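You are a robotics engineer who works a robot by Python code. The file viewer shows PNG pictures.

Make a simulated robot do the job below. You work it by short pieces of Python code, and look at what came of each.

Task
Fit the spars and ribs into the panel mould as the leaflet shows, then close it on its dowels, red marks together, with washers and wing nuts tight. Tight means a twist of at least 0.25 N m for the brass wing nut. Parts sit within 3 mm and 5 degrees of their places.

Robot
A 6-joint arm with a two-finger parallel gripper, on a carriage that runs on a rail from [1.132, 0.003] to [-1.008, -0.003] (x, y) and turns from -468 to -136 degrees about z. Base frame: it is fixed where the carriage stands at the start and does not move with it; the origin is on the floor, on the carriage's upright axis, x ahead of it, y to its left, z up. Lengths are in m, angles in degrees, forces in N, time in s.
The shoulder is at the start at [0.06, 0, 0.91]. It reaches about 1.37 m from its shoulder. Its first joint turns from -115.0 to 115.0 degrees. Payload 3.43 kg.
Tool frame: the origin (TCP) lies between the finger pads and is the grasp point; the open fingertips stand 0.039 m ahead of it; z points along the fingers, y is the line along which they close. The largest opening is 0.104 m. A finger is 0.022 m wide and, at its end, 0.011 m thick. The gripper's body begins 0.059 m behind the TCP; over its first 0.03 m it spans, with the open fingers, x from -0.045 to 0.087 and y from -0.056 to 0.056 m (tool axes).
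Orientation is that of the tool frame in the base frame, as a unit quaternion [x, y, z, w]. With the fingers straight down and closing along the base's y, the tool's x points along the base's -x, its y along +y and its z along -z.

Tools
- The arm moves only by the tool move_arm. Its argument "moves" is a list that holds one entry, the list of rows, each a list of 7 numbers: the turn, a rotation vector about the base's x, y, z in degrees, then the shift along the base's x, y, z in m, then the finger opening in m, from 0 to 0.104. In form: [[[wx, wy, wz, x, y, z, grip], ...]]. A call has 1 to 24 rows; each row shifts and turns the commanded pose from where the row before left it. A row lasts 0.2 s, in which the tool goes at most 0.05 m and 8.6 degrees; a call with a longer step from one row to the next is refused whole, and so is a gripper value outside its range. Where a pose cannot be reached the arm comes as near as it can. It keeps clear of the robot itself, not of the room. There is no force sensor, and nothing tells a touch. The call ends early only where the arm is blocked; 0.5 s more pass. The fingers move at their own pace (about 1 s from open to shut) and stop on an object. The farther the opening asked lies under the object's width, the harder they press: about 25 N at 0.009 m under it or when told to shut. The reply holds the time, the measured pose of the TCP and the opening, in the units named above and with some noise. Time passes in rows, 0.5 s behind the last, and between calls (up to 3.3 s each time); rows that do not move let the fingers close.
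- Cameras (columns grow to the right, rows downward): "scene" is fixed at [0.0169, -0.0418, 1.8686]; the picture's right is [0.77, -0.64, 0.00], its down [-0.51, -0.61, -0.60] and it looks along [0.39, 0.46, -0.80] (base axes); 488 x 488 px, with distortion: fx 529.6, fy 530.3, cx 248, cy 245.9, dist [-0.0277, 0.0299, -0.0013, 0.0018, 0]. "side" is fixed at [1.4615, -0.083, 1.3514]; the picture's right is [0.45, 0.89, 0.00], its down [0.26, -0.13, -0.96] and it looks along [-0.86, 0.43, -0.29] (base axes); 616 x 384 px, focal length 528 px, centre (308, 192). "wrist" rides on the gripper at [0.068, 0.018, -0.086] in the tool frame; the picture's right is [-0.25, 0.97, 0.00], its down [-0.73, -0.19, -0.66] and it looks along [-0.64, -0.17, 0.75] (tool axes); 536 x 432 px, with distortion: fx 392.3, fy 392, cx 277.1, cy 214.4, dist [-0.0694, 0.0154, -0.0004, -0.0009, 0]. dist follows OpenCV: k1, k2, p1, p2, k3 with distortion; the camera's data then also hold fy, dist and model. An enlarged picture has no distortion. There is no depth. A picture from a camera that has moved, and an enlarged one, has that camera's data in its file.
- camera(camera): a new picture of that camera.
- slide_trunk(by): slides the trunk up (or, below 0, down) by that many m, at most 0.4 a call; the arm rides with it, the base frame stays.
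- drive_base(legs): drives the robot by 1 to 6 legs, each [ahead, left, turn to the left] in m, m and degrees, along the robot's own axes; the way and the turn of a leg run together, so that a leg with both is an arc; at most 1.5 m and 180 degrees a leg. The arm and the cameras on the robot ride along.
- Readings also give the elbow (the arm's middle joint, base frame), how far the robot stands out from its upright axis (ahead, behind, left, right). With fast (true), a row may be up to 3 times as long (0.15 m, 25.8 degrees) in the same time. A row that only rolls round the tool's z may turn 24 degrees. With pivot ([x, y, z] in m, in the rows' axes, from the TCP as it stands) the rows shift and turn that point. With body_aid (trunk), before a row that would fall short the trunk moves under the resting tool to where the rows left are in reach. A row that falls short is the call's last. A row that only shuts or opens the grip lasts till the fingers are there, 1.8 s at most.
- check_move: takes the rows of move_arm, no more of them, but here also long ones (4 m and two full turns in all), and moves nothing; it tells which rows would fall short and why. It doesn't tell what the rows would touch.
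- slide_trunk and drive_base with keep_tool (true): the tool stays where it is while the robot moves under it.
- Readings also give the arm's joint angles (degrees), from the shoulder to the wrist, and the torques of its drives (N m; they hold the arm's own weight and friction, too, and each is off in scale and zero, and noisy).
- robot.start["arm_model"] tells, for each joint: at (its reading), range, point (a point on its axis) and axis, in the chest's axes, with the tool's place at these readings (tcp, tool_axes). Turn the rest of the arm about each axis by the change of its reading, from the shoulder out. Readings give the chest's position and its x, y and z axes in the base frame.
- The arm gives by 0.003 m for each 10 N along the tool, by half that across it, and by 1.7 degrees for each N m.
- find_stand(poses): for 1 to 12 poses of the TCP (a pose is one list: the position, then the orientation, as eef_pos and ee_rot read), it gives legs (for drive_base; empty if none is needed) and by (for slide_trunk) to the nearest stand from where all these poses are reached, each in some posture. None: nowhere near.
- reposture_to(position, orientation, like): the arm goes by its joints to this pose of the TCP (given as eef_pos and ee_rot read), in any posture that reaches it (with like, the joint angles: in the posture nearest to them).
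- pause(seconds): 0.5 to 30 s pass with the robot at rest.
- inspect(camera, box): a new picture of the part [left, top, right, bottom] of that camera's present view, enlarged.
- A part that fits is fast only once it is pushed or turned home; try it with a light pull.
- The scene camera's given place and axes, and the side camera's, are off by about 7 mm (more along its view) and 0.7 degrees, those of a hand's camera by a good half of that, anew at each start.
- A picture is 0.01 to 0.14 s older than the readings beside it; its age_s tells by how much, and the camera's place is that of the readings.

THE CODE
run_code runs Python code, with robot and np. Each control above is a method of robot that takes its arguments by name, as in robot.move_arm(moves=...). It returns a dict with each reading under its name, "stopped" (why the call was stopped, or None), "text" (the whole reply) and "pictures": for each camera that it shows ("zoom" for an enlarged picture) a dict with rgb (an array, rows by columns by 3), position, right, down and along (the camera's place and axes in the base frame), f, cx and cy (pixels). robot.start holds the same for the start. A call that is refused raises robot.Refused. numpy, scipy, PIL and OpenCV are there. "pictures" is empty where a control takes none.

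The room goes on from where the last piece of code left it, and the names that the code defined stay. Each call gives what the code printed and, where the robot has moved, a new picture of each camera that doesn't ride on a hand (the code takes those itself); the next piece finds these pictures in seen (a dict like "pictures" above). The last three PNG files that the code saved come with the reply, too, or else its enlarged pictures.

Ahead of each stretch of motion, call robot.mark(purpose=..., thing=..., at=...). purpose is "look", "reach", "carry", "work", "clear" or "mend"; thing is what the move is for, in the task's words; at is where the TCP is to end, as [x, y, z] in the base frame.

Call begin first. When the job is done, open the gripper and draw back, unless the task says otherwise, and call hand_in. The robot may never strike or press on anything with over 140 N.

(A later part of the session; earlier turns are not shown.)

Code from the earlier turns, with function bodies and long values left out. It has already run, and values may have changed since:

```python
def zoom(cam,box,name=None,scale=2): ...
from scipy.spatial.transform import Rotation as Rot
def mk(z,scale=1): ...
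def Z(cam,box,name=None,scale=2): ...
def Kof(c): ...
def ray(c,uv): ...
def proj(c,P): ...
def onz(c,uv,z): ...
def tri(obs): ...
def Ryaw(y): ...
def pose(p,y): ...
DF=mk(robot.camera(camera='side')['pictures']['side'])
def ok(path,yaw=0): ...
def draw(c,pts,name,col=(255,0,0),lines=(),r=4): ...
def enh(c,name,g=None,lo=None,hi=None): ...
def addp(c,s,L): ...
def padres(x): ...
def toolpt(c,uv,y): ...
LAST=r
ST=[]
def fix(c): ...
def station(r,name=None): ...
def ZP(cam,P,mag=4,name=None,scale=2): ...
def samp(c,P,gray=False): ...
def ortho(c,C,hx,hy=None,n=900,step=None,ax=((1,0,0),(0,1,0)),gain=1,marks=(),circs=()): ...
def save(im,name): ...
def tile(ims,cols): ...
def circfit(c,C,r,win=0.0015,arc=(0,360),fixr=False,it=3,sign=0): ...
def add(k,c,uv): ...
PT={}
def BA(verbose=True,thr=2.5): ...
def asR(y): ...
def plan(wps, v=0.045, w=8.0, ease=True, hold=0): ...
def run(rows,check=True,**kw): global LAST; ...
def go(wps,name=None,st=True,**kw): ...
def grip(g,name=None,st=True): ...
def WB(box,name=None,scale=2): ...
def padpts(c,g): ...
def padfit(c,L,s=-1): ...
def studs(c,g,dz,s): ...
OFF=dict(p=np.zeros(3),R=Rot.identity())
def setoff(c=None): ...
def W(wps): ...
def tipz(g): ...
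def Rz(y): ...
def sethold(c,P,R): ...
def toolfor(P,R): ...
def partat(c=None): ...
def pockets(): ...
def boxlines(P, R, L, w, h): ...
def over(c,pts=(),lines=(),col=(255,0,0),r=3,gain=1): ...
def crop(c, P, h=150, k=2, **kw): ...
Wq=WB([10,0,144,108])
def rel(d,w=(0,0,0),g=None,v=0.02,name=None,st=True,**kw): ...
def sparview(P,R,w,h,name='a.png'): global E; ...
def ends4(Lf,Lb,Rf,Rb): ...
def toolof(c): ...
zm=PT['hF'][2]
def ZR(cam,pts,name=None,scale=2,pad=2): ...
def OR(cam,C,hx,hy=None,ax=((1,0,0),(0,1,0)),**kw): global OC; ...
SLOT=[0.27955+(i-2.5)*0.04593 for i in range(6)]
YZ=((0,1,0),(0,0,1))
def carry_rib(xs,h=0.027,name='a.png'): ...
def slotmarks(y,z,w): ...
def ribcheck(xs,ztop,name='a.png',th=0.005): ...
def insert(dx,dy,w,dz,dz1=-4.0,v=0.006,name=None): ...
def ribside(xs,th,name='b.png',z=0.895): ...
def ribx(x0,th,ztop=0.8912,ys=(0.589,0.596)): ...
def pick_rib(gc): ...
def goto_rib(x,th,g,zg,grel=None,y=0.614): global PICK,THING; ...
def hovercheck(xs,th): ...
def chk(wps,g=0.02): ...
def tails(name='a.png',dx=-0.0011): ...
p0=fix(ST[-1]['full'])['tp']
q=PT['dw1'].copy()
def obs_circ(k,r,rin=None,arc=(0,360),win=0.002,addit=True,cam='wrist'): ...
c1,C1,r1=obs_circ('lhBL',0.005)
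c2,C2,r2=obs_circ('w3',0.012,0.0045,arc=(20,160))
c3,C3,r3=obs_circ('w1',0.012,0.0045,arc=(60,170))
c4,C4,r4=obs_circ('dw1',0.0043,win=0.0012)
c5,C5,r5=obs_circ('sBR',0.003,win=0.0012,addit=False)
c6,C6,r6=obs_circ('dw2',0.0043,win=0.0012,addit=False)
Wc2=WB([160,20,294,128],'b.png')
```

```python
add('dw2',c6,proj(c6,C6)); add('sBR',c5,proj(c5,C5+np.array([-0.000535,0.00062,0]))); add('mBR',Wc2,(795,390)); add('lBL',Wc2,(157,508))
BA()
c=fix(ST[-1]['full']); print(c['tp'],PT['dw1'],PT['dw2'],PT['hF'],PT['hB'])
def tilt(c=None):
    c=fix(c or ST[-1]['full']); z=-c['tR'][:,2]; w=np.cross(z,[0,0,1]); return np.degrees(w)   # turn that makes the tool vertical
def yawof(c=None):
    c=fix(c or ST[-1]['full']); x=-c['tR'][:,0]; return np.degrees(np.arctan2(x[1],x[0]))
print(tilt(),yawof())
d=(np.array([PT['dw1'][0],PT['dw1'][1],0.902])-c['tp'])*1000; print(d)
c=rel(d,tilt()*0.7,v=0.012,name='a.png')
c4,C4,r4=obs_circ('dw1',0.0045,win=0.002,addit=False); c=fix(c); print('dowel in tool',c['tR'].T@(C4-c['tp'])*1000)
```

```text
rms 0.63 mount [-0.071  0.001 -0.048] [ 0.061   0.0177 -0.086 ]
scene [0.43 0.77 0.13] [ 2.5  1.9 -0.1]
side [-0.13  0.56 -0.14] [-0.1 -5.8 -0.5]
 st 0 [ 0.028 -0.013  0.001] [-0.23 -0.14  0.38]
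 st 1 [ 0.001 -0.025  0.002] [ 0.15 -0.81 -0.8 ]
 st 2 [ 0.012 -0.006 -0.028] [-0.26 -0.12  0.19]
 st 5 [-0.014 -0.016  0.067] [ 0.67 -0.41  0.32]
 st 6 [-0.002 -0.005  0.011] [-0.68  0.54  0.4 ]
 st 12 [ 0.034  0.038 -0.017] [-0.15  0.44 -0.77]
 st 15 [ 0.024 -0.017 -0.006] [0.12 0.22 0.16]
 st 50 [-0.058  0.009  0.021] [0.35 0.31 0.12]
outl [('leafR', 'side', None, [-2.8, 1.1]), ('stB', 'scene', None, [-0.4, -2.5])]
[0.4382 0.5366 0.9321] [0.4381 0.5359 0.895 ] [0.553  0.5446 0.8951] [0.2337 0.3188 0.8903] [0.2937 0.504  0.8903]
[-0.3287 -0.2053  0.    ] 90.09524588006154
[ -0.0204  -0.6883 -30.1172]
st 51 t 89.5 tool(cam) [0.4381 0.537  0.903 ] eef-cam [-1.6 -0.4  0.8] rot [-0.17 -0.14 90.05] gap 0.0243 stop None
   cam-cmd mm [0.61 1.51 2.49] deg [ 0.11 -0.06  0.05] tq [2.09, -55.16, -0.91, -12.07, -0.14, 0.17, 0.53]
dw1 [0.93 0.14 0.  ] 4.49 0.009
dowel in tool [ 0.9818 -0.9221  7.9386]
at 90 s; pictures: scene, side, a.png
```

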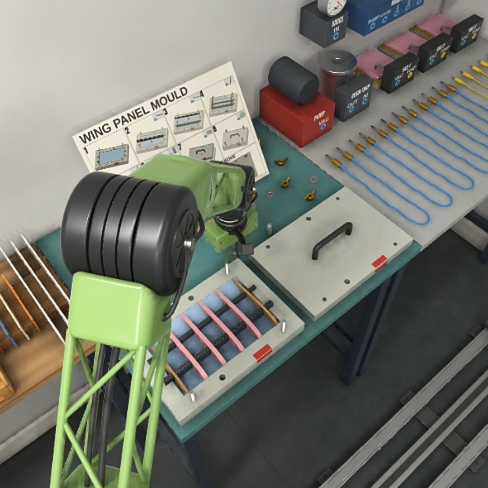

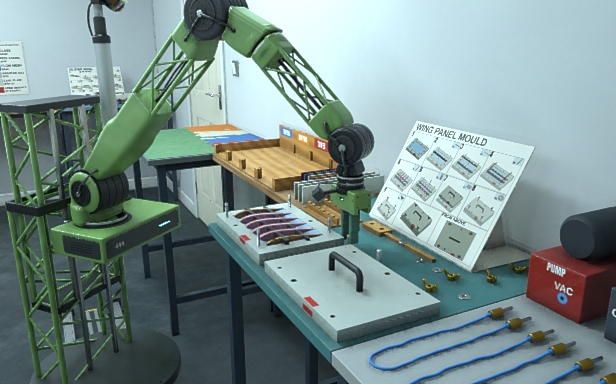

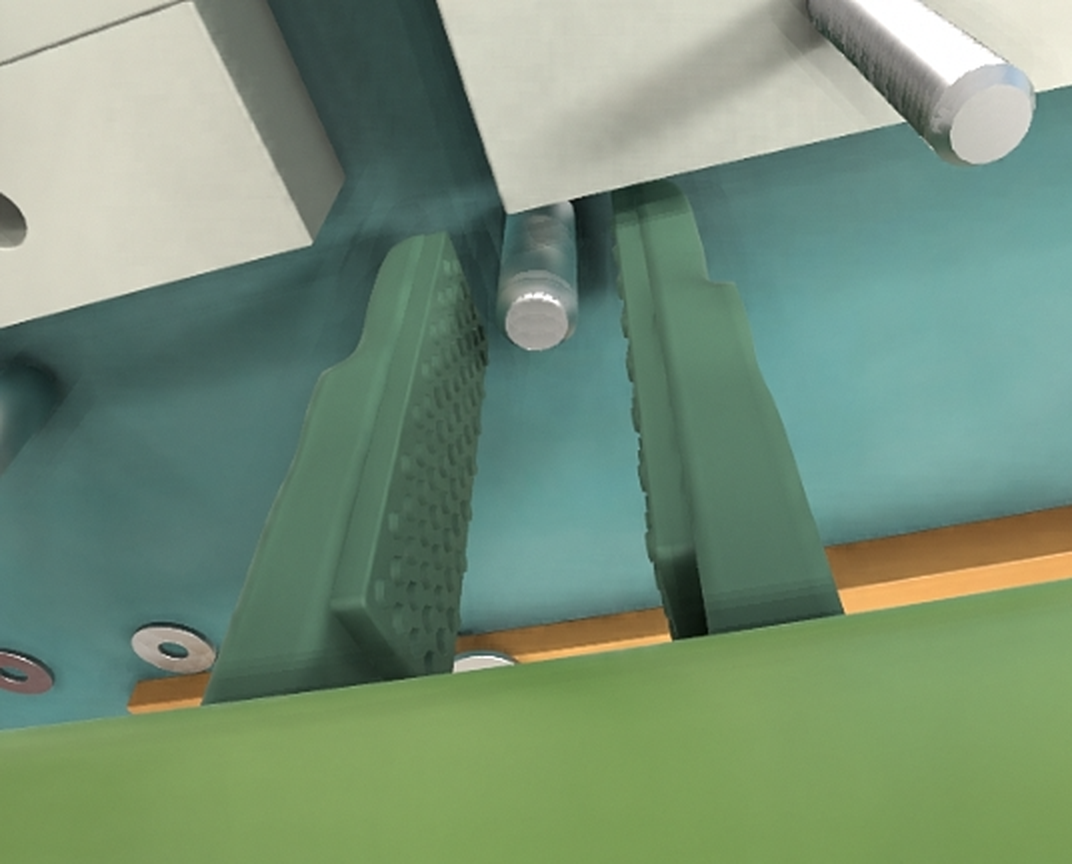

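```python
c=grip(0.0); assert 0.010<LAST['finger_gap']<0.0135
c=fix(c); p0=c['tp']; ZT=0.8602
sethold(c,(p0[0],p0[1]-0.001,ZT),Rz(0)); setoff(c)
OFF['p']=np.array([0.0005,0.0003,0.0015])
def carry_dowel(k,via,h=0.005):
    p,R=toolfor(PT[k]+[0,0,h],Rz(0)); R_0=Rot.from_matrix(c['tR'])
    robot.mark(purpose='carry',thing='dowel',at=[float(p[0]),float(p[1]),float(p[2]-h-0.0135)])
    return go(W([((p0[0],p0[1],p0[2]+0.035),R_0,None,0.025)]+[(v,R,None) for v in via]+[((p[0],p[1],p[2]+0.016),R,None,0.03),(p,R,None,0.01)]),'a.png')
c=carry_dowel('hB',[(p0[0]-0.01,p0[1]+0.003,0.96),(0.34,0.54,0.965)])
P,R=partat(); print(P,PT['hB'],R.as_rotvec(degrees=True))
Wd1=ZP('wrist',PT['hB']+[0,0,0.008],4,'b.png')
```

```text
st 52 t 90.3 tool(cam) [0.4381 0.5369 0.903 ] eef-cam [-1.6 -0.4  0.8] rot [-0.17 -0.15 90.05] gap 0.0123 stop None
   cam-cmd mm [0.62 1.42 2.49] deg [ 0.12 -0.06  0.05] tq [4.79, -54.55, -1.64, -9.6, -0.24, 0.54, 0.37]
held at [ 0.99  0.16 42.78] [  0.17   0.15 -90.05]
   OFF [0.62 1.42 2.49] [ 0.12 -0.06  0.05]
st 53 t 92.5 tool(cam) [0.2956 0.5047 0.9389] eef-cam [-0.2  0.6 -0.8] rot [-0.18  0.   90.07] gap 0.0123 stop None
   cam-cmd mm [2.45 0.01 2.41] deg [0.01 0.03 0.06] tq [1.59, -42.57, -2.91, -9.14, 0.18, 0.17, 0.06]
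[0.2956 0.5036 0.8962] [0.2937 0.504  0.8903] [-0.1038  0.0936  0.0132]
at 93 s; pictures: scene, side, a.png, b.png
```

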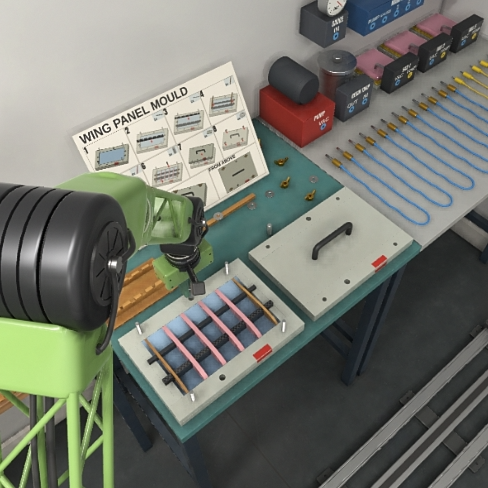

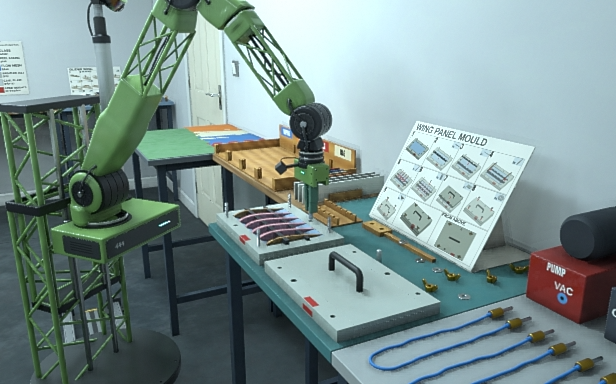

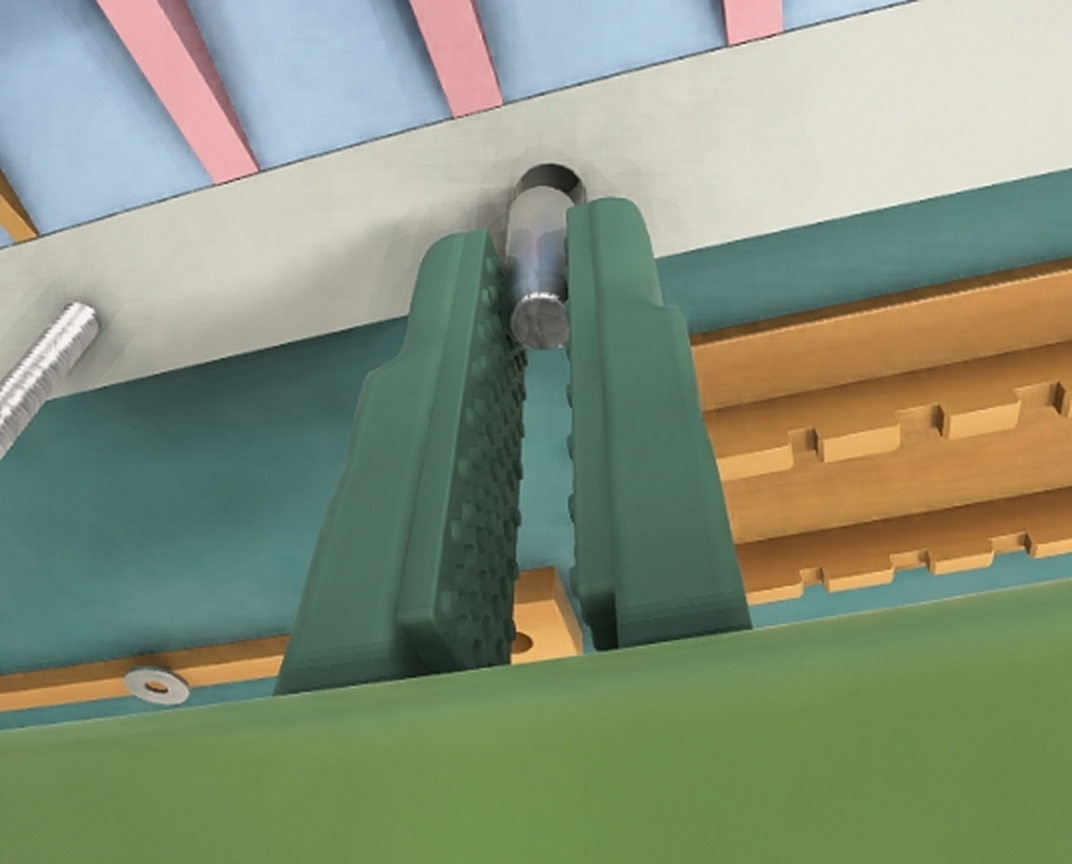

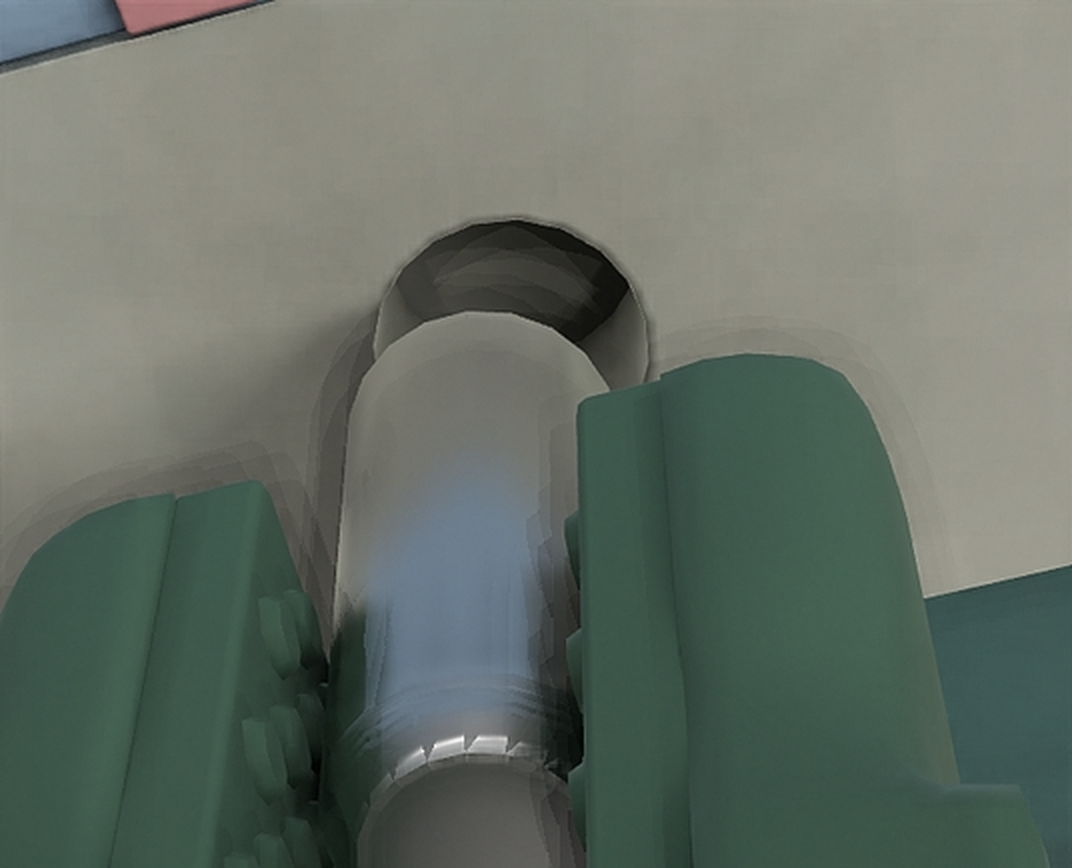

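```python
def dowelcheck(k,name='a.png'):
    P,R=partat(); H=PT[k]
    Wd=ZP('wrist',H+[0,0,0.006],5)
    Ch,rh,e=circfit(Wd,H,0.0063,arc=(195,345),win=0.003,fixr=False); print('hole',((Ch-H)*1000).round(2),round(rh*1000,2),round(e,3))
    Cd,rd,e=circfit(Wd,P+[0,0,0.001],0.006,arc=(215,325),win=0.001); print('dowel foot minus predicted',((Cd-P)*1000).round(2),round(rd*1000,2),round(e,3))
    ims=[ortho(Wd,H,0.011,n=400,step=0.002,circs=[(Ch,rh)]),ortho(Wd,P+[0,0,0.001],0.011,n=400,step=0.002,circs=[(Cd,rd)])]
    d=DF['p']-H; d[2]=0; d/=np.linalg.norm(d); ex=np.array([-d[1],d[0],0])
    s=OR('side',H+[0,0,0.008],0.014,0.014,ax=(ex,(0,0,1)),n=400,gain=1.2,marks=[H+ex*a*0.0063 for a in(-1,1)]+[P+ex*a*0.006 for a in(-1,1)])
    save(tile(ims+[s],3),name); print('foot minus hole',((Cd-Ch)*1000).round(2)); return Cd-Ch
dd=dowelcheck('hB')
```

```text
hole [ 1.15 -0.48  0.  ] 6.32 0.017
dowel foot minus predicted [0.6  0.43 1.  ] 6.04 0.02
foot minus hole [1.33 0.54 6.92]
at 93 s; pictures: a.png
```

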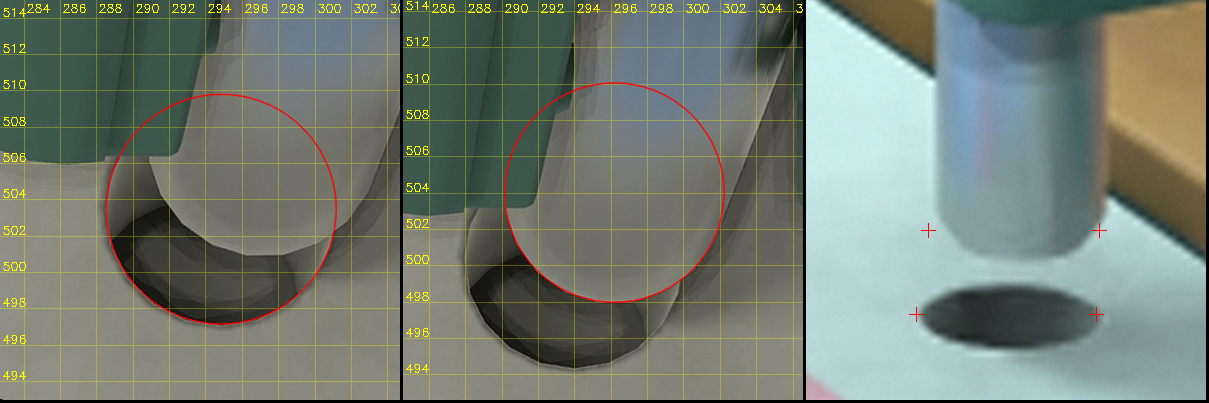

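```python
c=insert(-1.2,-0.2,(0,0,0),-21.0,dz1=-3.0,v=0.005)
def dowelside(k,name='a.png'):
    H=PT[k]; d=DF['p']-H; d[2]=0; d/=np.linalg.norm(d); ex=np.array([-d[1],d[0],0])
    return OR('side',H+[0,0,0.012],0.02,0.02,ax=(ex,(0,0,1)),n=500,step=0.005,gain=1.2,marks=[H+ex*a*0.0063 for a in(-1,1)])
save(dowelside('hB'),'a.png'); print(partat()[0]-PT['hB']); Wd1=ZP('wrist',PT['hB']+[0,0,0.008],4,'b.png')
```

```text
st 54 t 93.9 tool(cam) [0.2938 0.505  0.9186] eef-cam [-0.3  0.3 -0.4] rot [-0.35 -0.29 90.08] gap 0.0123 stop None
   cam-cmd mm [1.81 0.52 3.11] deg [ 0.09 -0.27  0.08] tq [4.09, -38.98, -2.46, -5.08, -0.03, 1.07, 0.03]
[ 0.0003  0.     -0.0144]
at 94 s; pictures: scene, side, a.png, b.png
```

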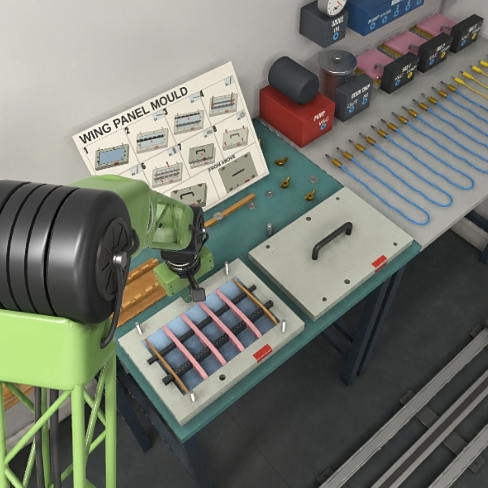

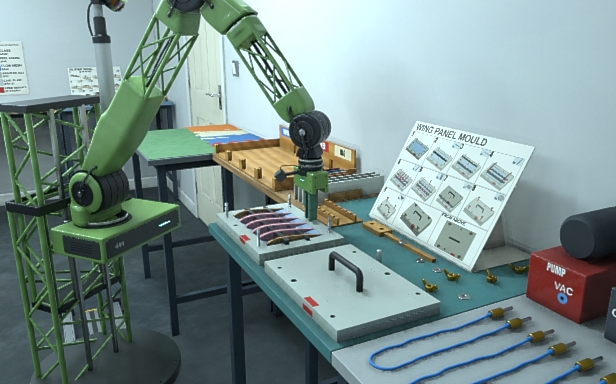

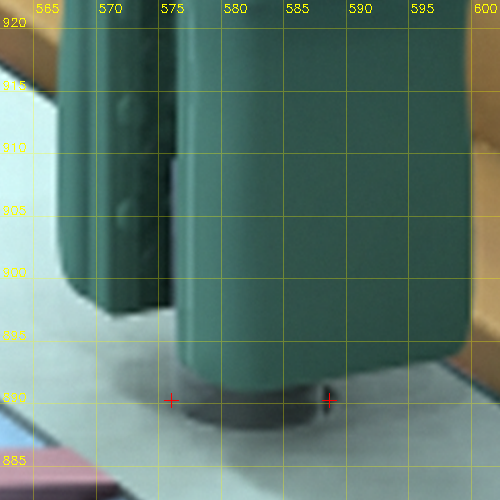

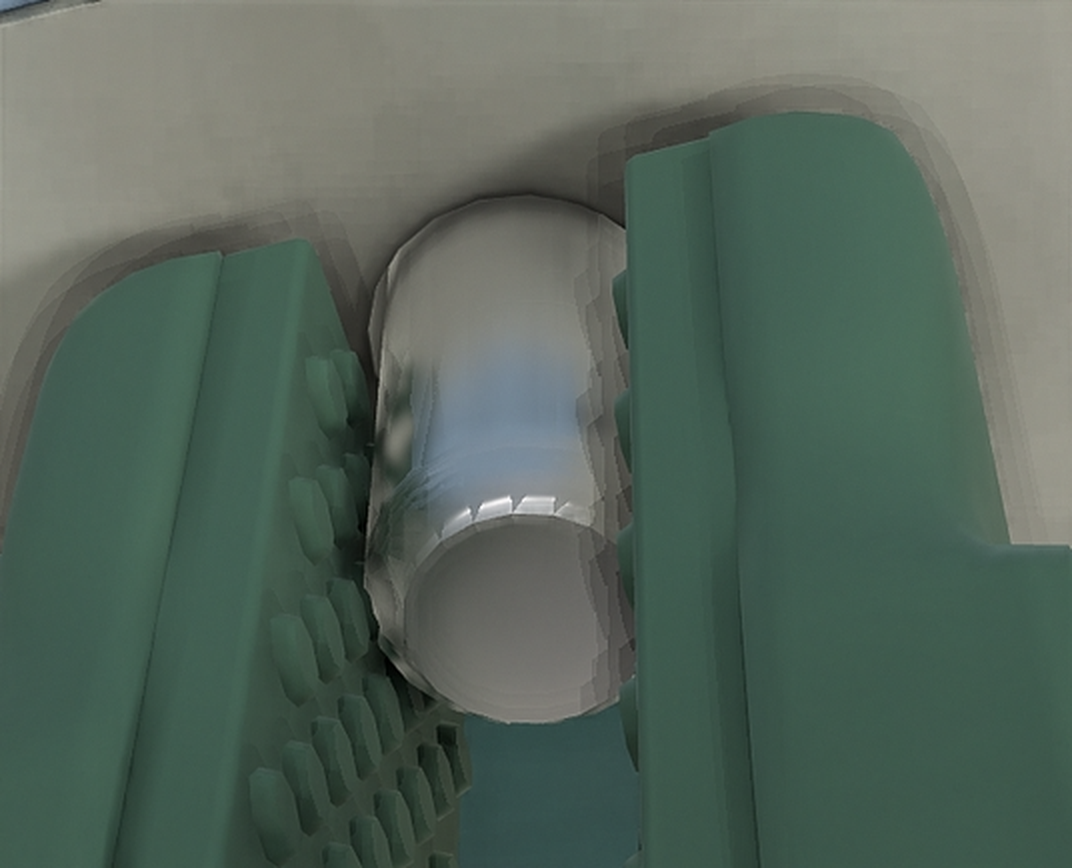

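```python
robot.mark(purpose='work',thing='dowel',at=[0.2937,0.505,0.918])
c=rel((0,0,-2.5)); print(partat()[0]-PT['hB'])
p0=fix(c)['tp']
robot.mark(purpose='clear',thing='dowel',at=[float(p0[0]),float(p0[1]),0.965])
grip(0.024,st=False)
q=PT['dw2'].copy(); OFF['p']=np.array([0.0005,0.0005,0.0018]); OFF['R']=Rot.from_rotvec([0.1,0.1,0],degrees=True)
robot.mark(purpose='reach',thing='dowel',at=[float(q[0]),float(q[1]),0.902])
c=go(W([((p0[0],p0[1],0.95),90,None,0.02),((p0[0]+0.015,p0[1]+0.008,0.975),90,None),((q[0]-0.012,q[1],0.975),90,None),((q[0],q[1],0.96),90,None,0.03),((q[0],q[1],0.932),90,None,0.018)]),'b.png')
c4,C4,r4=obs_circ('dw2',0.0045,win=0.002,addit=False); c=fix(c); print('dowel in tool',c['tR'].T@(C4-c['tp'])*1000,tilt())
save(dowelside('hB'),'a.png')
```

```text
st 55 t 94.3 tool(cam) [0.2938 0.5049 0.9186] eef-cam [-0.4  0.4 -0.5] rot [-0.39 -0.35 90.09] gap 0.0123 stop None
   cam-cmd mm [1.75 0.48 5.52] deg [ 0.1  -0.33  0.09] tq [3.72, -37.21, -1.22, -2.92, -0.29, 0.76, 0.67]
[ 0.0002 -0.     -0.0145]
st 56 t 97.7 tool(cam) [0.553  0.5437 0.9314] eef-cam [0.  0.5 0.7] rot [-0.1  -0.05 90.12] gap 0.0246 stop None
   cam-cmd mm [ 0.48 -0.4   1.25] deg [0.07 0.   0.12] tq [1.98, -59.82, -2.84, -11.94, -0.03, 0.37, 0.48]
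dw2 [-0.02  0.11  0.  ] 4.48 0.018
dowel in tool [-1.0342  0.0627 36.3942] [ 0.0319  0.0976 -0.    ]
at 98 s; pictures: scene, side, b.png, a.png
```

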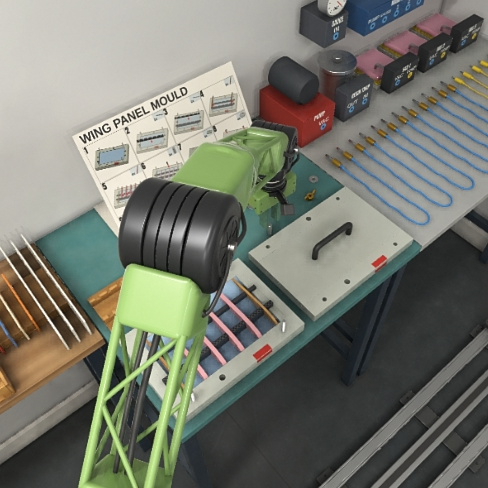

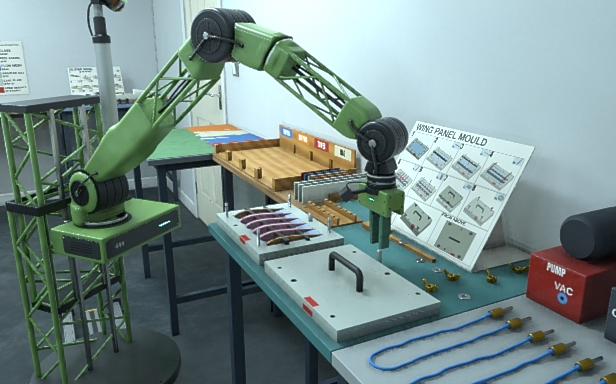

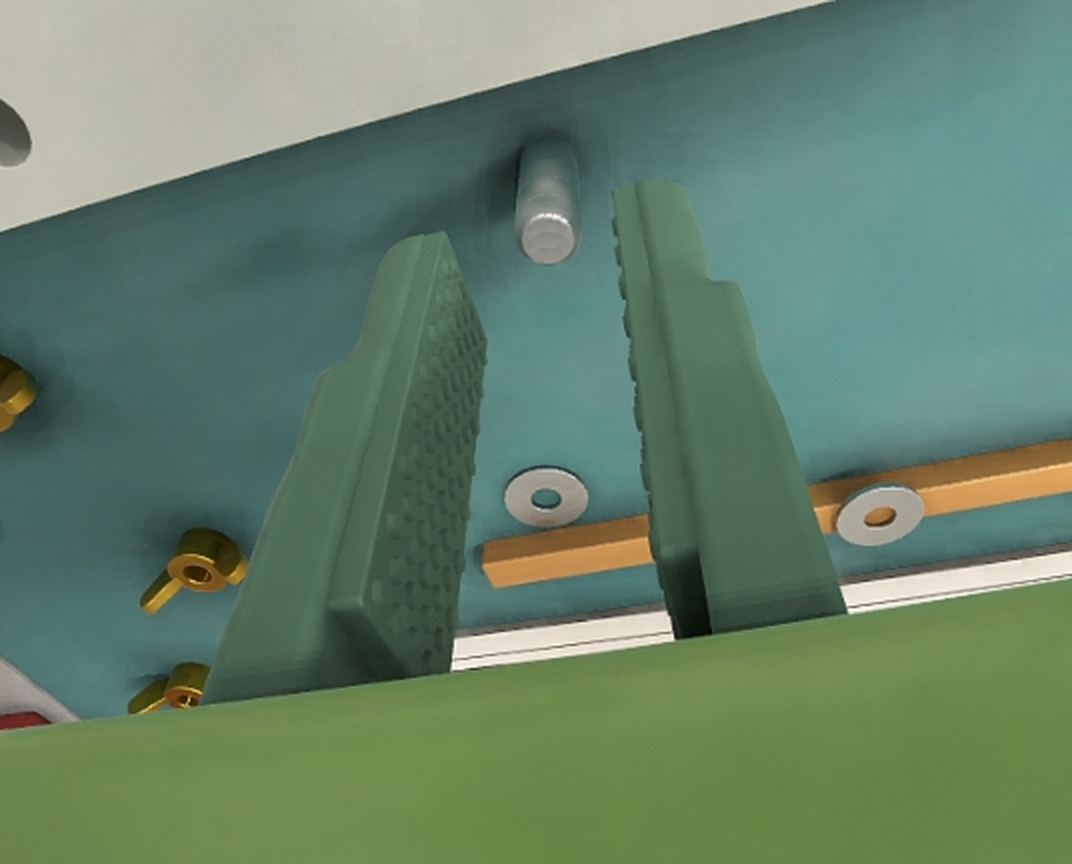

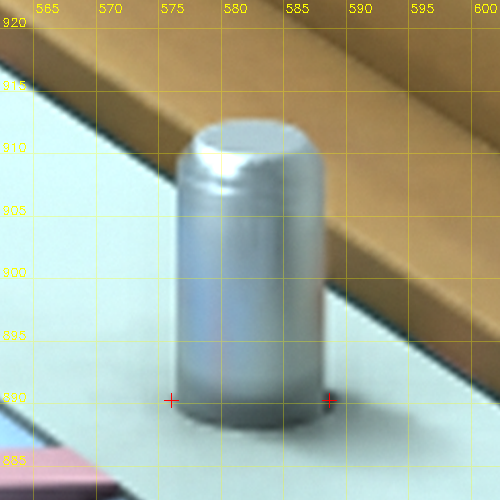

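```python
c=rel((0,0.8,-29.6),v=0.012)
c4,C4,r4=obs_circ('dw2',0.0045,win=0.002,addit=False); c=fix(c); dt=c['tR'].T@(C4-c['tp'])*1000; print('dowel in tool',dt); assert abs(dt[0])<2.5 and abs(dt[1])<1.6 and abs(r4-0.0045)<0.0003
c=grip(0.0); assert 0.010<LAST['finger_gap']<0.0135
c=fix(c); p0=c['tp']
sethold(c,(p0[0],p0[1]-dt[0]/1000,ZT),Rz(0)); setoff(c)
OFF['p']=np.array([0.001,0.0003,0.002])
c=carry_dowel('hF',[(p0[0]-0.01,p0[1]-0.008,0.975),(0.26,0.338,0.975)])
print(partat()[0]-PT['hF']); dd=dowelcheck('hF','b.png')
```

```text
st 57 t 98.8 tool(cam) [0.5539 0.5466 0.9016] eef-cam [0.2 0.8 0.2] rot [-0.17  0.1  90.13] gap 0.0246 stop None
   cam-cmd mm [1.34 1.69 1.01] deg [-0.07  0.05  0.13] tq [2.6, -61.14, -1.23, -11.53, -0.22, 0.19, 0.63]
dw2 [0.38 1.01 0.  ] 4.46 0.011
dowel in tool [0.9668 0.4641 6.5576]
st 58 t 99.6 tool(cam) [0.5538 0.5466 0.9015] eef-cam [0.3 0.8 0.2] rot [-0.17  0.09 90.13] gap 0.0122 stop None
   cam-cmd mm [1.3  1.7  0.91] deg [-0.07  0.05  0.13] tq [3.46, -61.35, -1.35, -10.06, -0.09, 0.56, 0.37]
held at [ 0.85  0.04 41.31] [  0.17  -0.09 -90.13]
   OFF [1.3  1.7  0.91] [-0.07  0.05  0.13]
st 59 t 102.8 tool(cam) [0.2345 0.3199 0.9358] eef-cam [ 0.4  0.8 -0.2] rot [-0.11 -0.1  90.18] gap 0.0122 stop None
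   cam-cmd mm [1.78 0.43 1.21] deg [ 0.09 -0.03  0.18] tq [3.92, -32.09, -1.58, -5.88, -0.18, 0.25, 0.23]
[0.0008 0.0002 0.0042]
hole [ 1.63 -1.77  0.  ] 6.28 0.019
dowel foot minus predicted [0.05 0.31 1.  ] 5.97 0.018
foot minus hole [-0.75  2.32  5.2 ]
at 103 s; pictures: scene, side, a.png, b.png
```

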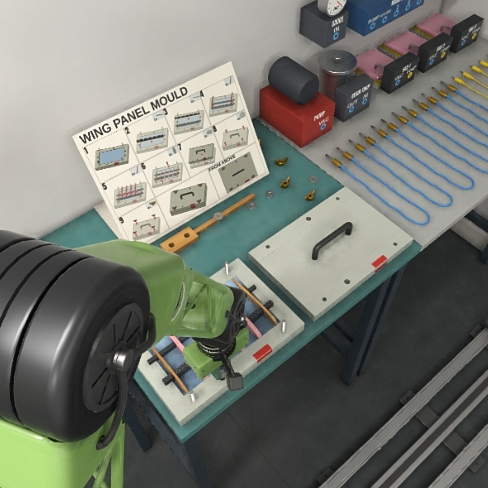

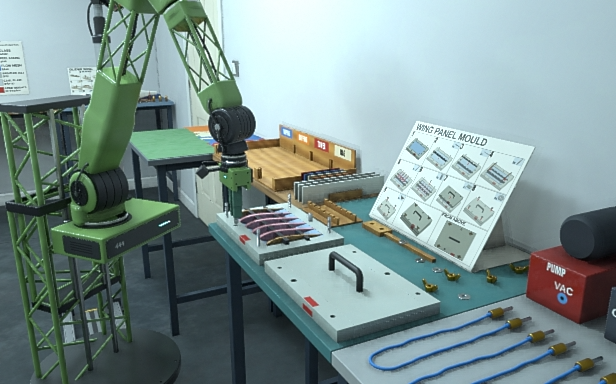

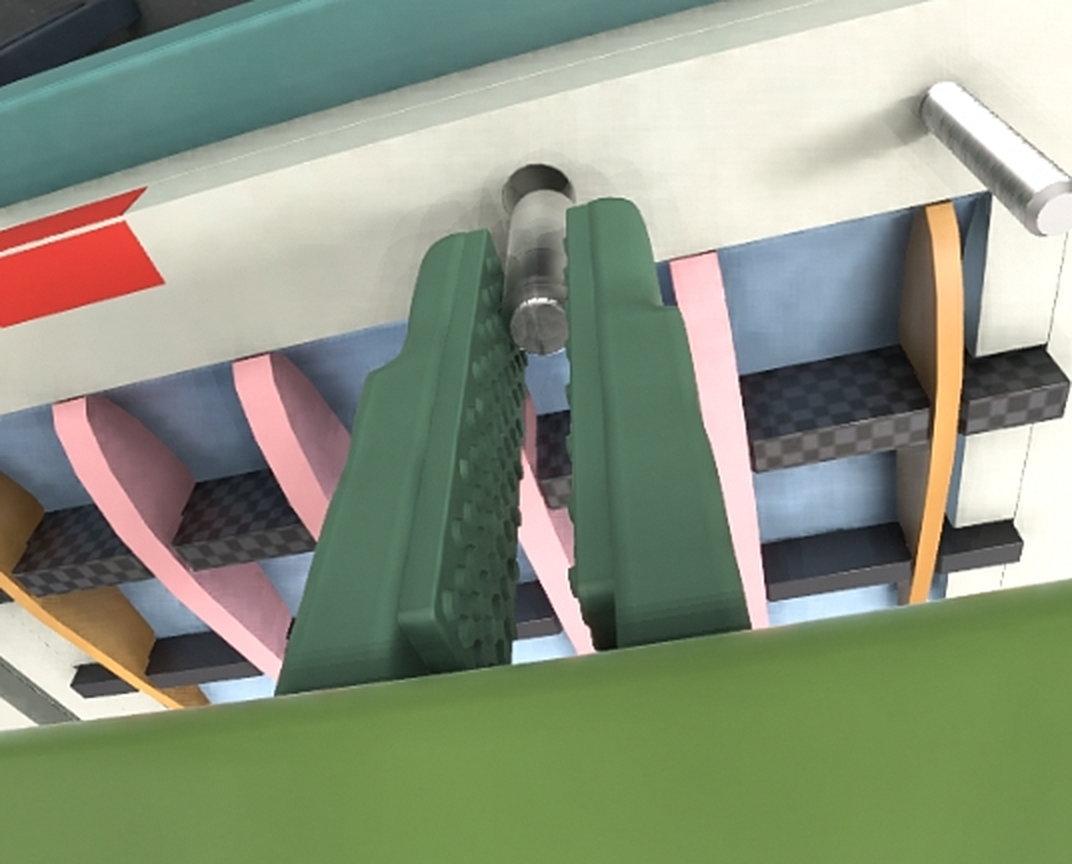

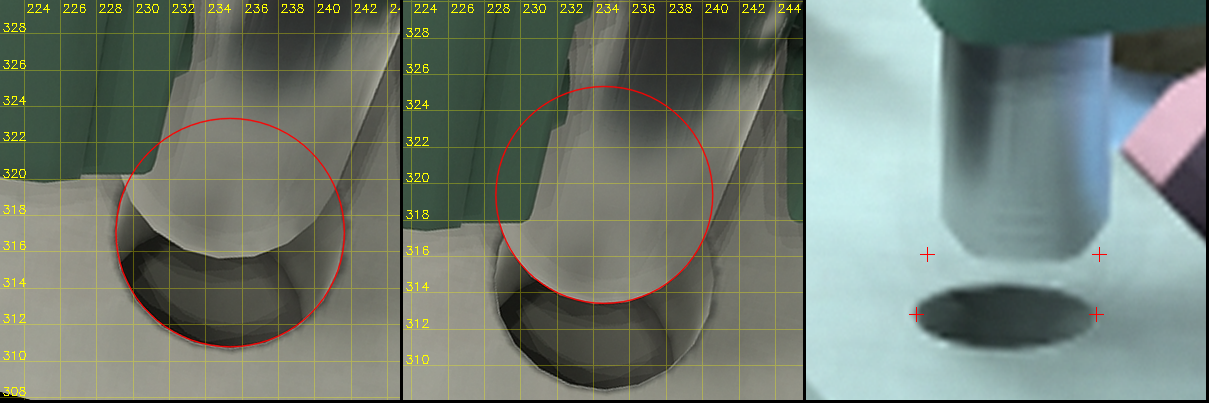

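```python
c=insert(0.85,-1.85,(0,0,0),-21.5,dz1=-2.5,v=0.005)
save(dowelside('hF'),'a.png'); print(partat()[0]-PT['hF'])
# lid handle from the two fixed cameras
hc=(PT['lhFL']+PT['lhBL']+PT['lhFR']+PT['lhBR'])/4; print('lid centre',hc,[PT[k] for k in('lhFL','lhFR','lhBL','lhBR','ldF','ldB')])
XZ=((1,0,0),(0,0,1))
save(tile([OR('scene',hc+[0,0,0.025],0.07,0.03,ax=XZ,n=1100,step=0.01,gain=1.5),OR('side',hc+[0,0,0.025],0.07,0.03,ax=XZ,n=1100,step=0.01,gain=1.5)],1),'b.png')
```

```text
st 60 t 104.1 tool(cam) [0.2341 0.3182 0.9171] eef-cam [-0.2  0.1  0.3] rot [-0.16 -0.04 90.11] gap 0.0122 stop None
   cam-cmd mm [0.53 0.51 4.07] deg [ 0.03 -0.03  0.11] tq [4.98, -27.29, -0.6, -5.35, -0.26, 0.15, 0.2]
[ 0.0004 -0.0016 -0.0144]
lid centre [0.6278 0.4112 0.884 ] [array([0.513 , 0.3186, 0.884 ]), array([0.7423, 0.3184, 0.884 ]), array([0.5133, 0.5039, 0.8841]), array([0.7427, 0.504 , 0.884 ]), array([0.5831, 0.3184, 0.884 ]), array([0.6429, 0.5038, 0.884 ])]
at 104 s; pictures: scene, side, a.png, b.png
```

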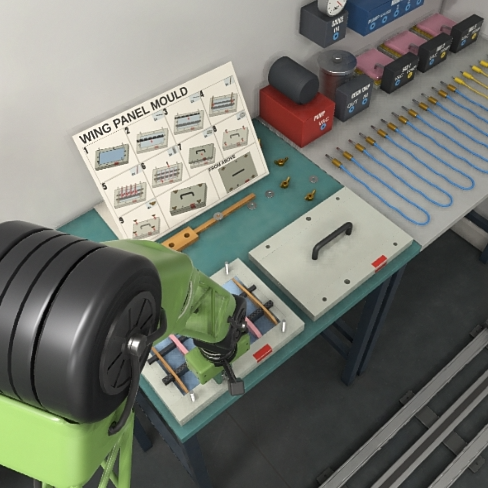

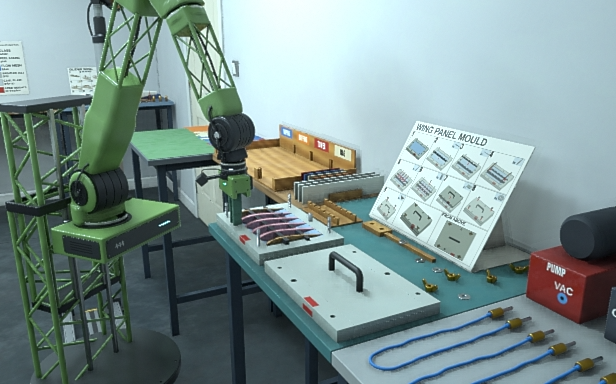

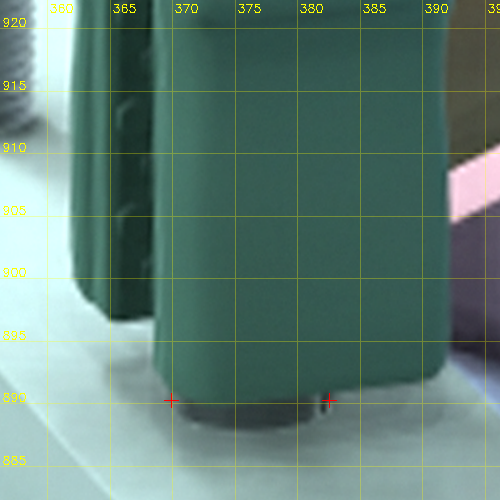

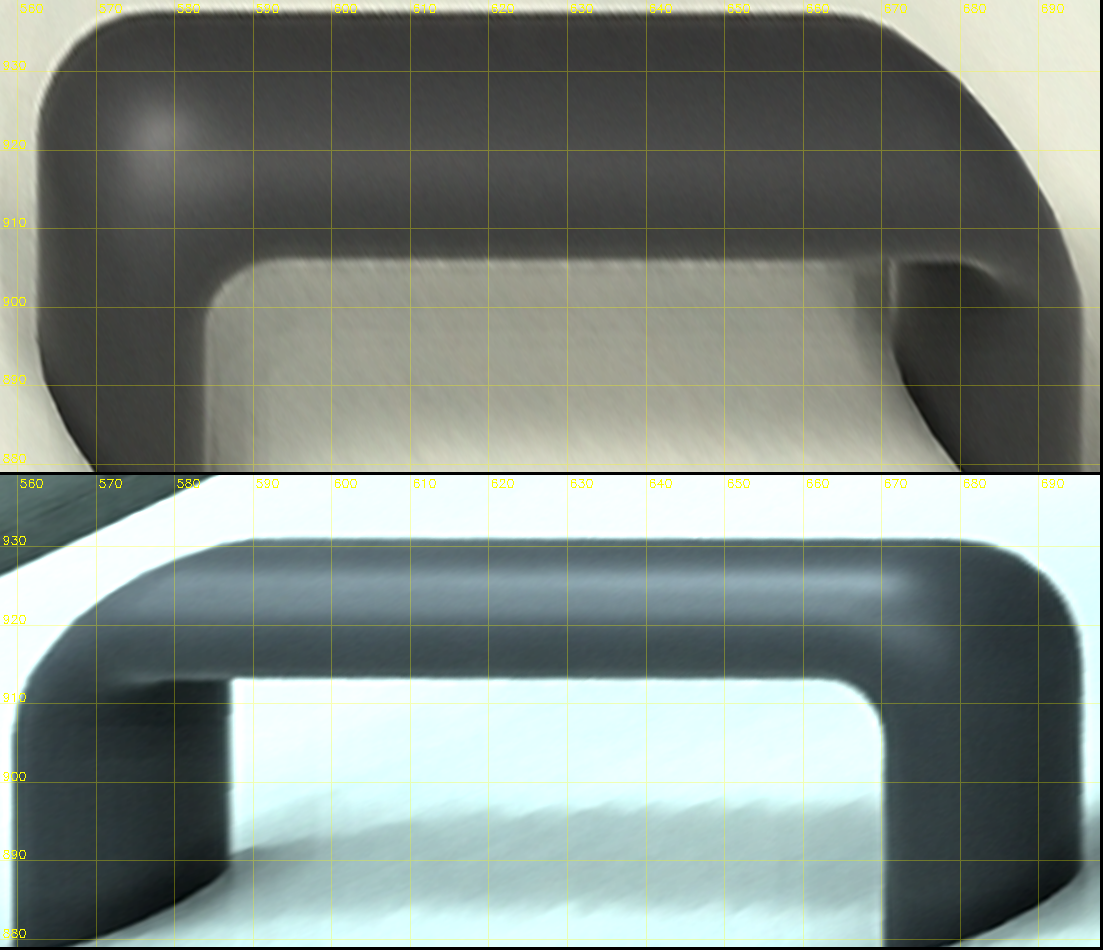

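```python
p0=fix(ST[-1]['full'])['tp']
robot.mark(purpose='clear',thing='dowel',at=[float(p0[0]),float(p0[1]),0.965])
grip(0.024,st=False)
OFF['p']=np.array([0.0005,0.0005,0.0013]); OFF['R']=Rot.from_rotvec([0.0,0.0,0],degrees=True)
robot.mark(purpose='reach',thing='mould lid',at=[0.6278,0.4112,0.925])
c=go(W([((p0[0],p0[1],0.95),90,None,0.02),((p0[0]+0.018,p0[1]+0.008,0.982),86,0.036),((0.60,0.405,0.99),4,None),((0.6278,0.4112,0.975),0,None,0.03),((0.6278,0.4112,0.962),0,None,0.015)]),'b.png')
save(tile([dowelside('hF'),dowelside('hB')],2),'a.png')
```

```text
st 61 t 108.3 tool(cam) [0.6287 0.4112 0.9603] eef-cam [-0.3  0.  -0.4] rot [ 0.18  0.09 -0.07] gap 0.0357 stop None
   cam-cmd mm [ 1.42  0.49 -0.38] deg [ 0.18  0.09 -0.07] tq [2.54, -62.08, -1.75, -12.64, -0.3, 0.21, 0.52]
at 108 s; pictures: scene, side, b.png, a.png
```

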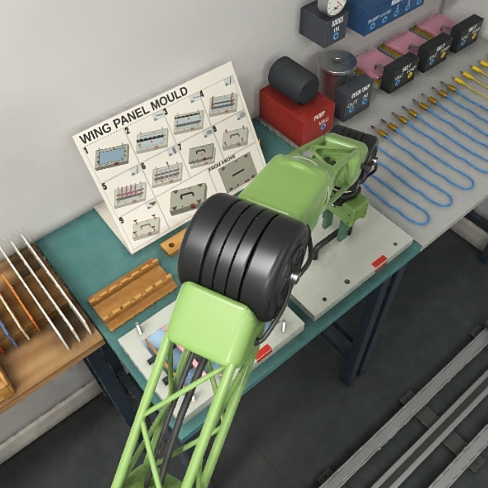

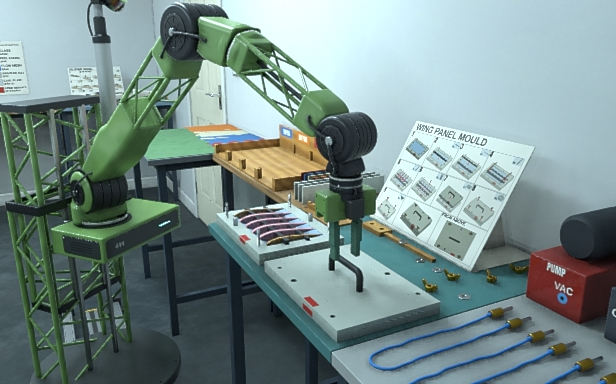

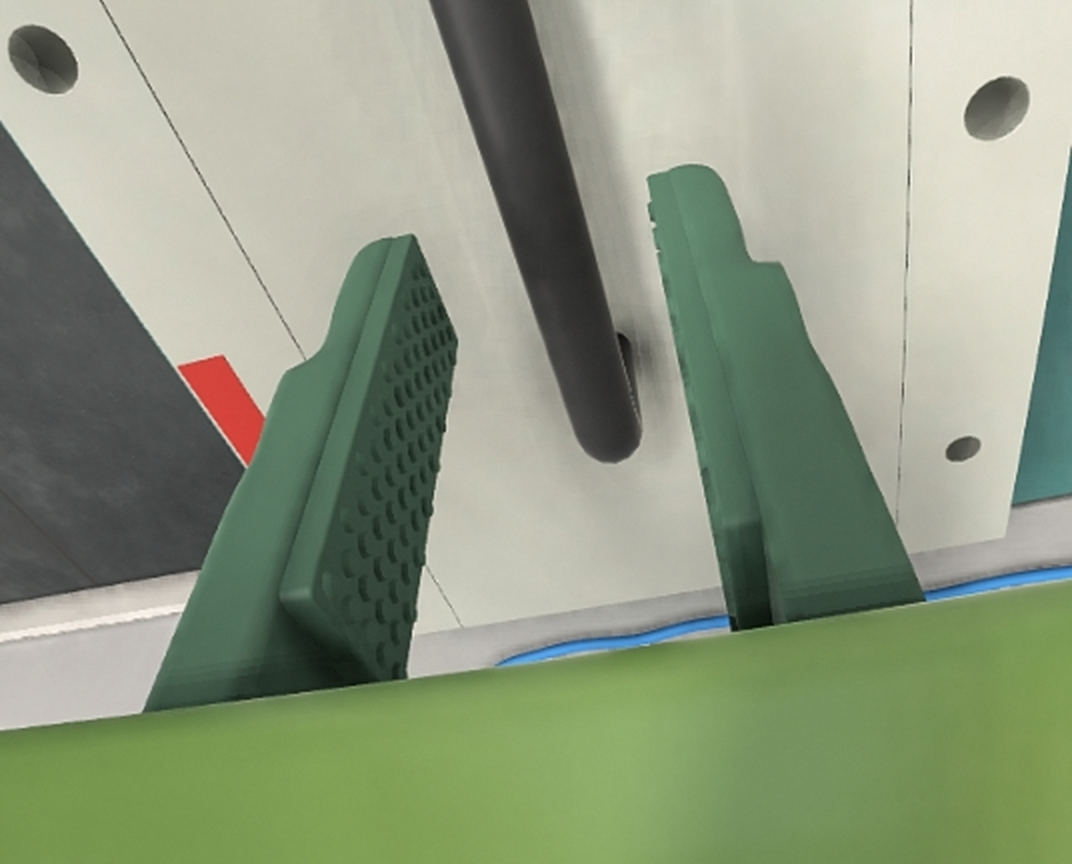

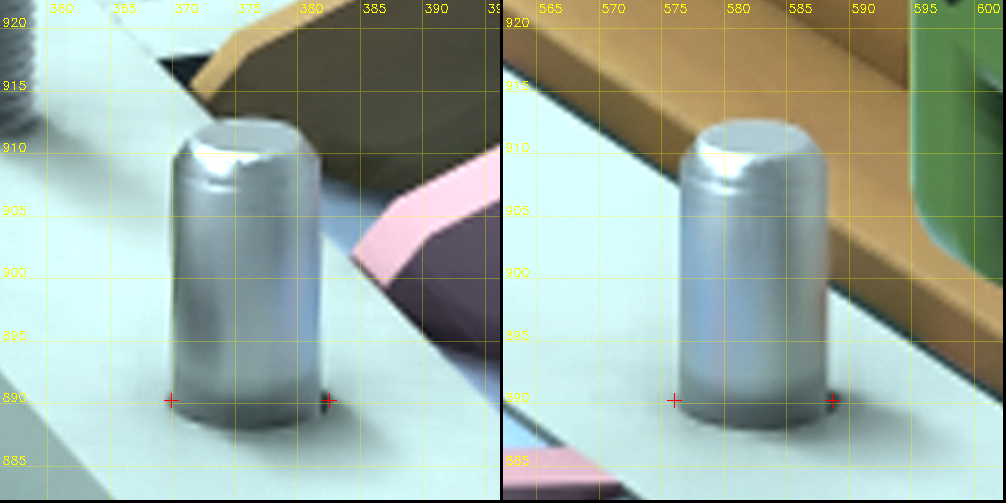

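```python
obs_circ('ldF',0.0066,win=0.003); obs_circ('ldB',0.0066,win=0.003); obs_circ('lhBR',0.005,win=0.003)
BA(verbose=False)
c=fix(ST[-1]['full']); hc=(PT['lhFL']+PT['lhBL']+PT['lhFR']+PT['lhBR'])/4; mc=(PT['sFL']+PT['sBL']+PT['sFR']+PT['sBR'])/4
print(c['tp'],hc,mc,tilt(),yawof())
for a,b in (('lhFL','sFL'),('lhFR','sFR'),('lhBL','sBL'),('lhBR','sBR'),('ldF','hF'),('ldB','hB')): print(a,((PT[a]-hc)*1000)[:2].round(2),((PT[b]-mc)*1000)[:2].round(2))
Z('side',[212,195,352,270],'a.png')
```

```text
ldF [1.03 0.31 0.  ] 6.79 0.053
ldB [1.01 0.37 0.  ] 6.63 0.039
lhBR [0.67 0.03 0.  ] 4.88 0.029
[0.628  0.4109 0.9604] [0.628  0.4111 0.884 ] [0.279  0.4115 0.9309] [-0.174  -0.0814  0.    ] -0.05734090800670682
lhFL [-114.8   -92.64] [-114.8   -92.75]
lhFR [114.6  -92.82] [114.74 -92.69]
lhBL [-114.59   92.73] [-114.49   92.8 ]
lhBR [114.79  92.73] [114.56  92.65]
ldF [-44.59 -92.83] [-45.2  -92.77]
ldB [15.16 92.69] [14.78 92.47]
at 108 s; pictures: a.png
```

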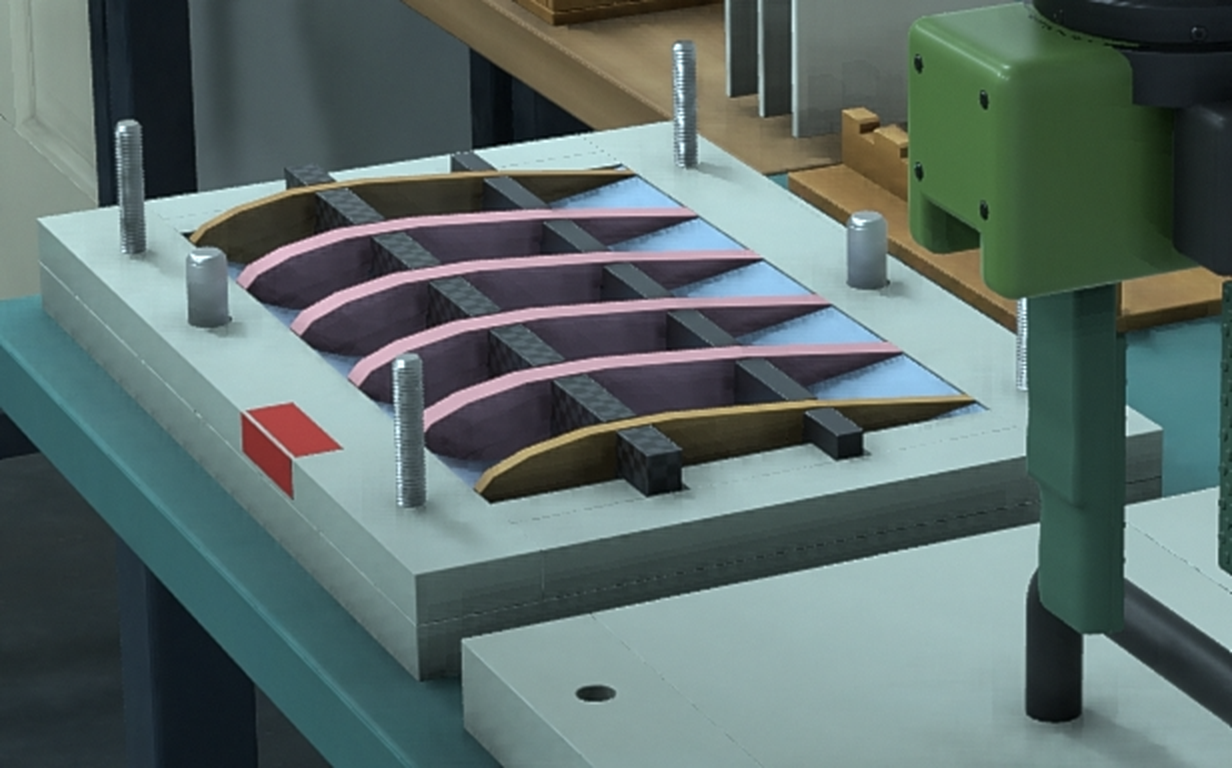

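```python
c=rel((0,0.2,-35.0),tilt()*0.6,v=0.016,name='a.png')
cB,CB,rB=obs_circ('ldB',0.0066,win=0.003,addit=False); c=fix(c)
print('offset',(c['tp']-(CB-PT['ldB'])-hc)*1000); assert np.linalg.norm((c['tp']-(CB-PT['ldB'])-hc)[:2])<0.002
c=grip(0.0); assert 0.009<LAST['finger_gap']<0.016
c=fix(c); ST[-1]['d']=np.r_[0,0,0,-(CB-PT['ldB'])]; c=fix(c)
sethold(c,hc,Rz(0)); setoff(c)
robot.mark(purpose='carry',thing='mould lid',at=[float(mc[0]),float(mc[1]),0.955])
c=rel((0,0,88),v=0.022,name='b.png')
LIDP={k:PT[k]-hc for k in('lFL','lFR','lBL','lBR','lhFL','lhFR','lhBL','lhBR','ldF','ldB')}
P,R=partat(); print(P,R.as_rotvec(degrees=True))
cs=ZR('side',[P+R.apply(LIDP[k])+[0,0,dz] for k in LIDP for dz in(0,-0.03)],pad=8); save(over(cs,[P+R.apply(LIDP[k]) for k in LIDP]),'c.png')
```

```text
st 62 t 109.3 tool(cam) [0.6277 0.411  0.9266] eef-cam [0.3 0.3 0.1] rot [0.26 0.04 0.08] gap 0.0357 stop None
   cam-cmd mm [0.43 0.09 0.88] deg [0.36 0.09 0.08] tq [4.64, -60.25, -1.8, -12.59, -0.15, 0.11, 0.23]
ldB [-0.13 -0.51  0.  ] 6.62 0.05
offset [-0.1619  0.3597 42.6292]
st 63 t 110.1 tool(cam) [0.6279 0.4108 0.9263] eef-cam [0.3 0.3 0.1] rot [0.26 0.05 0.09] gap 0.0141 stop None
   cam-cmd mm [ 0.62 -0.1   0.58] deg [0.37 0.1  0.09] tq [1.29, -62.18, -1.39, -11.68, -0.16, 0.25, 0.47]
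held at [-0.01 -0.37 42.32] [-0.26 -0.05 -0.09]
   OFF [0.76 0.41 0.58] [0.37 0.1  0.09]
st 64 t 112.5 tool(cam) [0.6271 0.4108 1.0143] eef-cam [ 0.9 -0.1  0.1] rot [-0.19  0.03 -0.03] gap 0.0141 stop None
   cam-cmd mm [-0.18 -0.11  0.56] deg [-0.08  0.08 -0.03] tq [3.47, -76.16, 0.39, -19.31, -0.05, -0.03, 0.12]
[0.6271 0.4103 0.9719] [-0.4494 -0.0206 -0.1183]
at 113 s; pictures: scene, side, a.png, b.png, c.png
```

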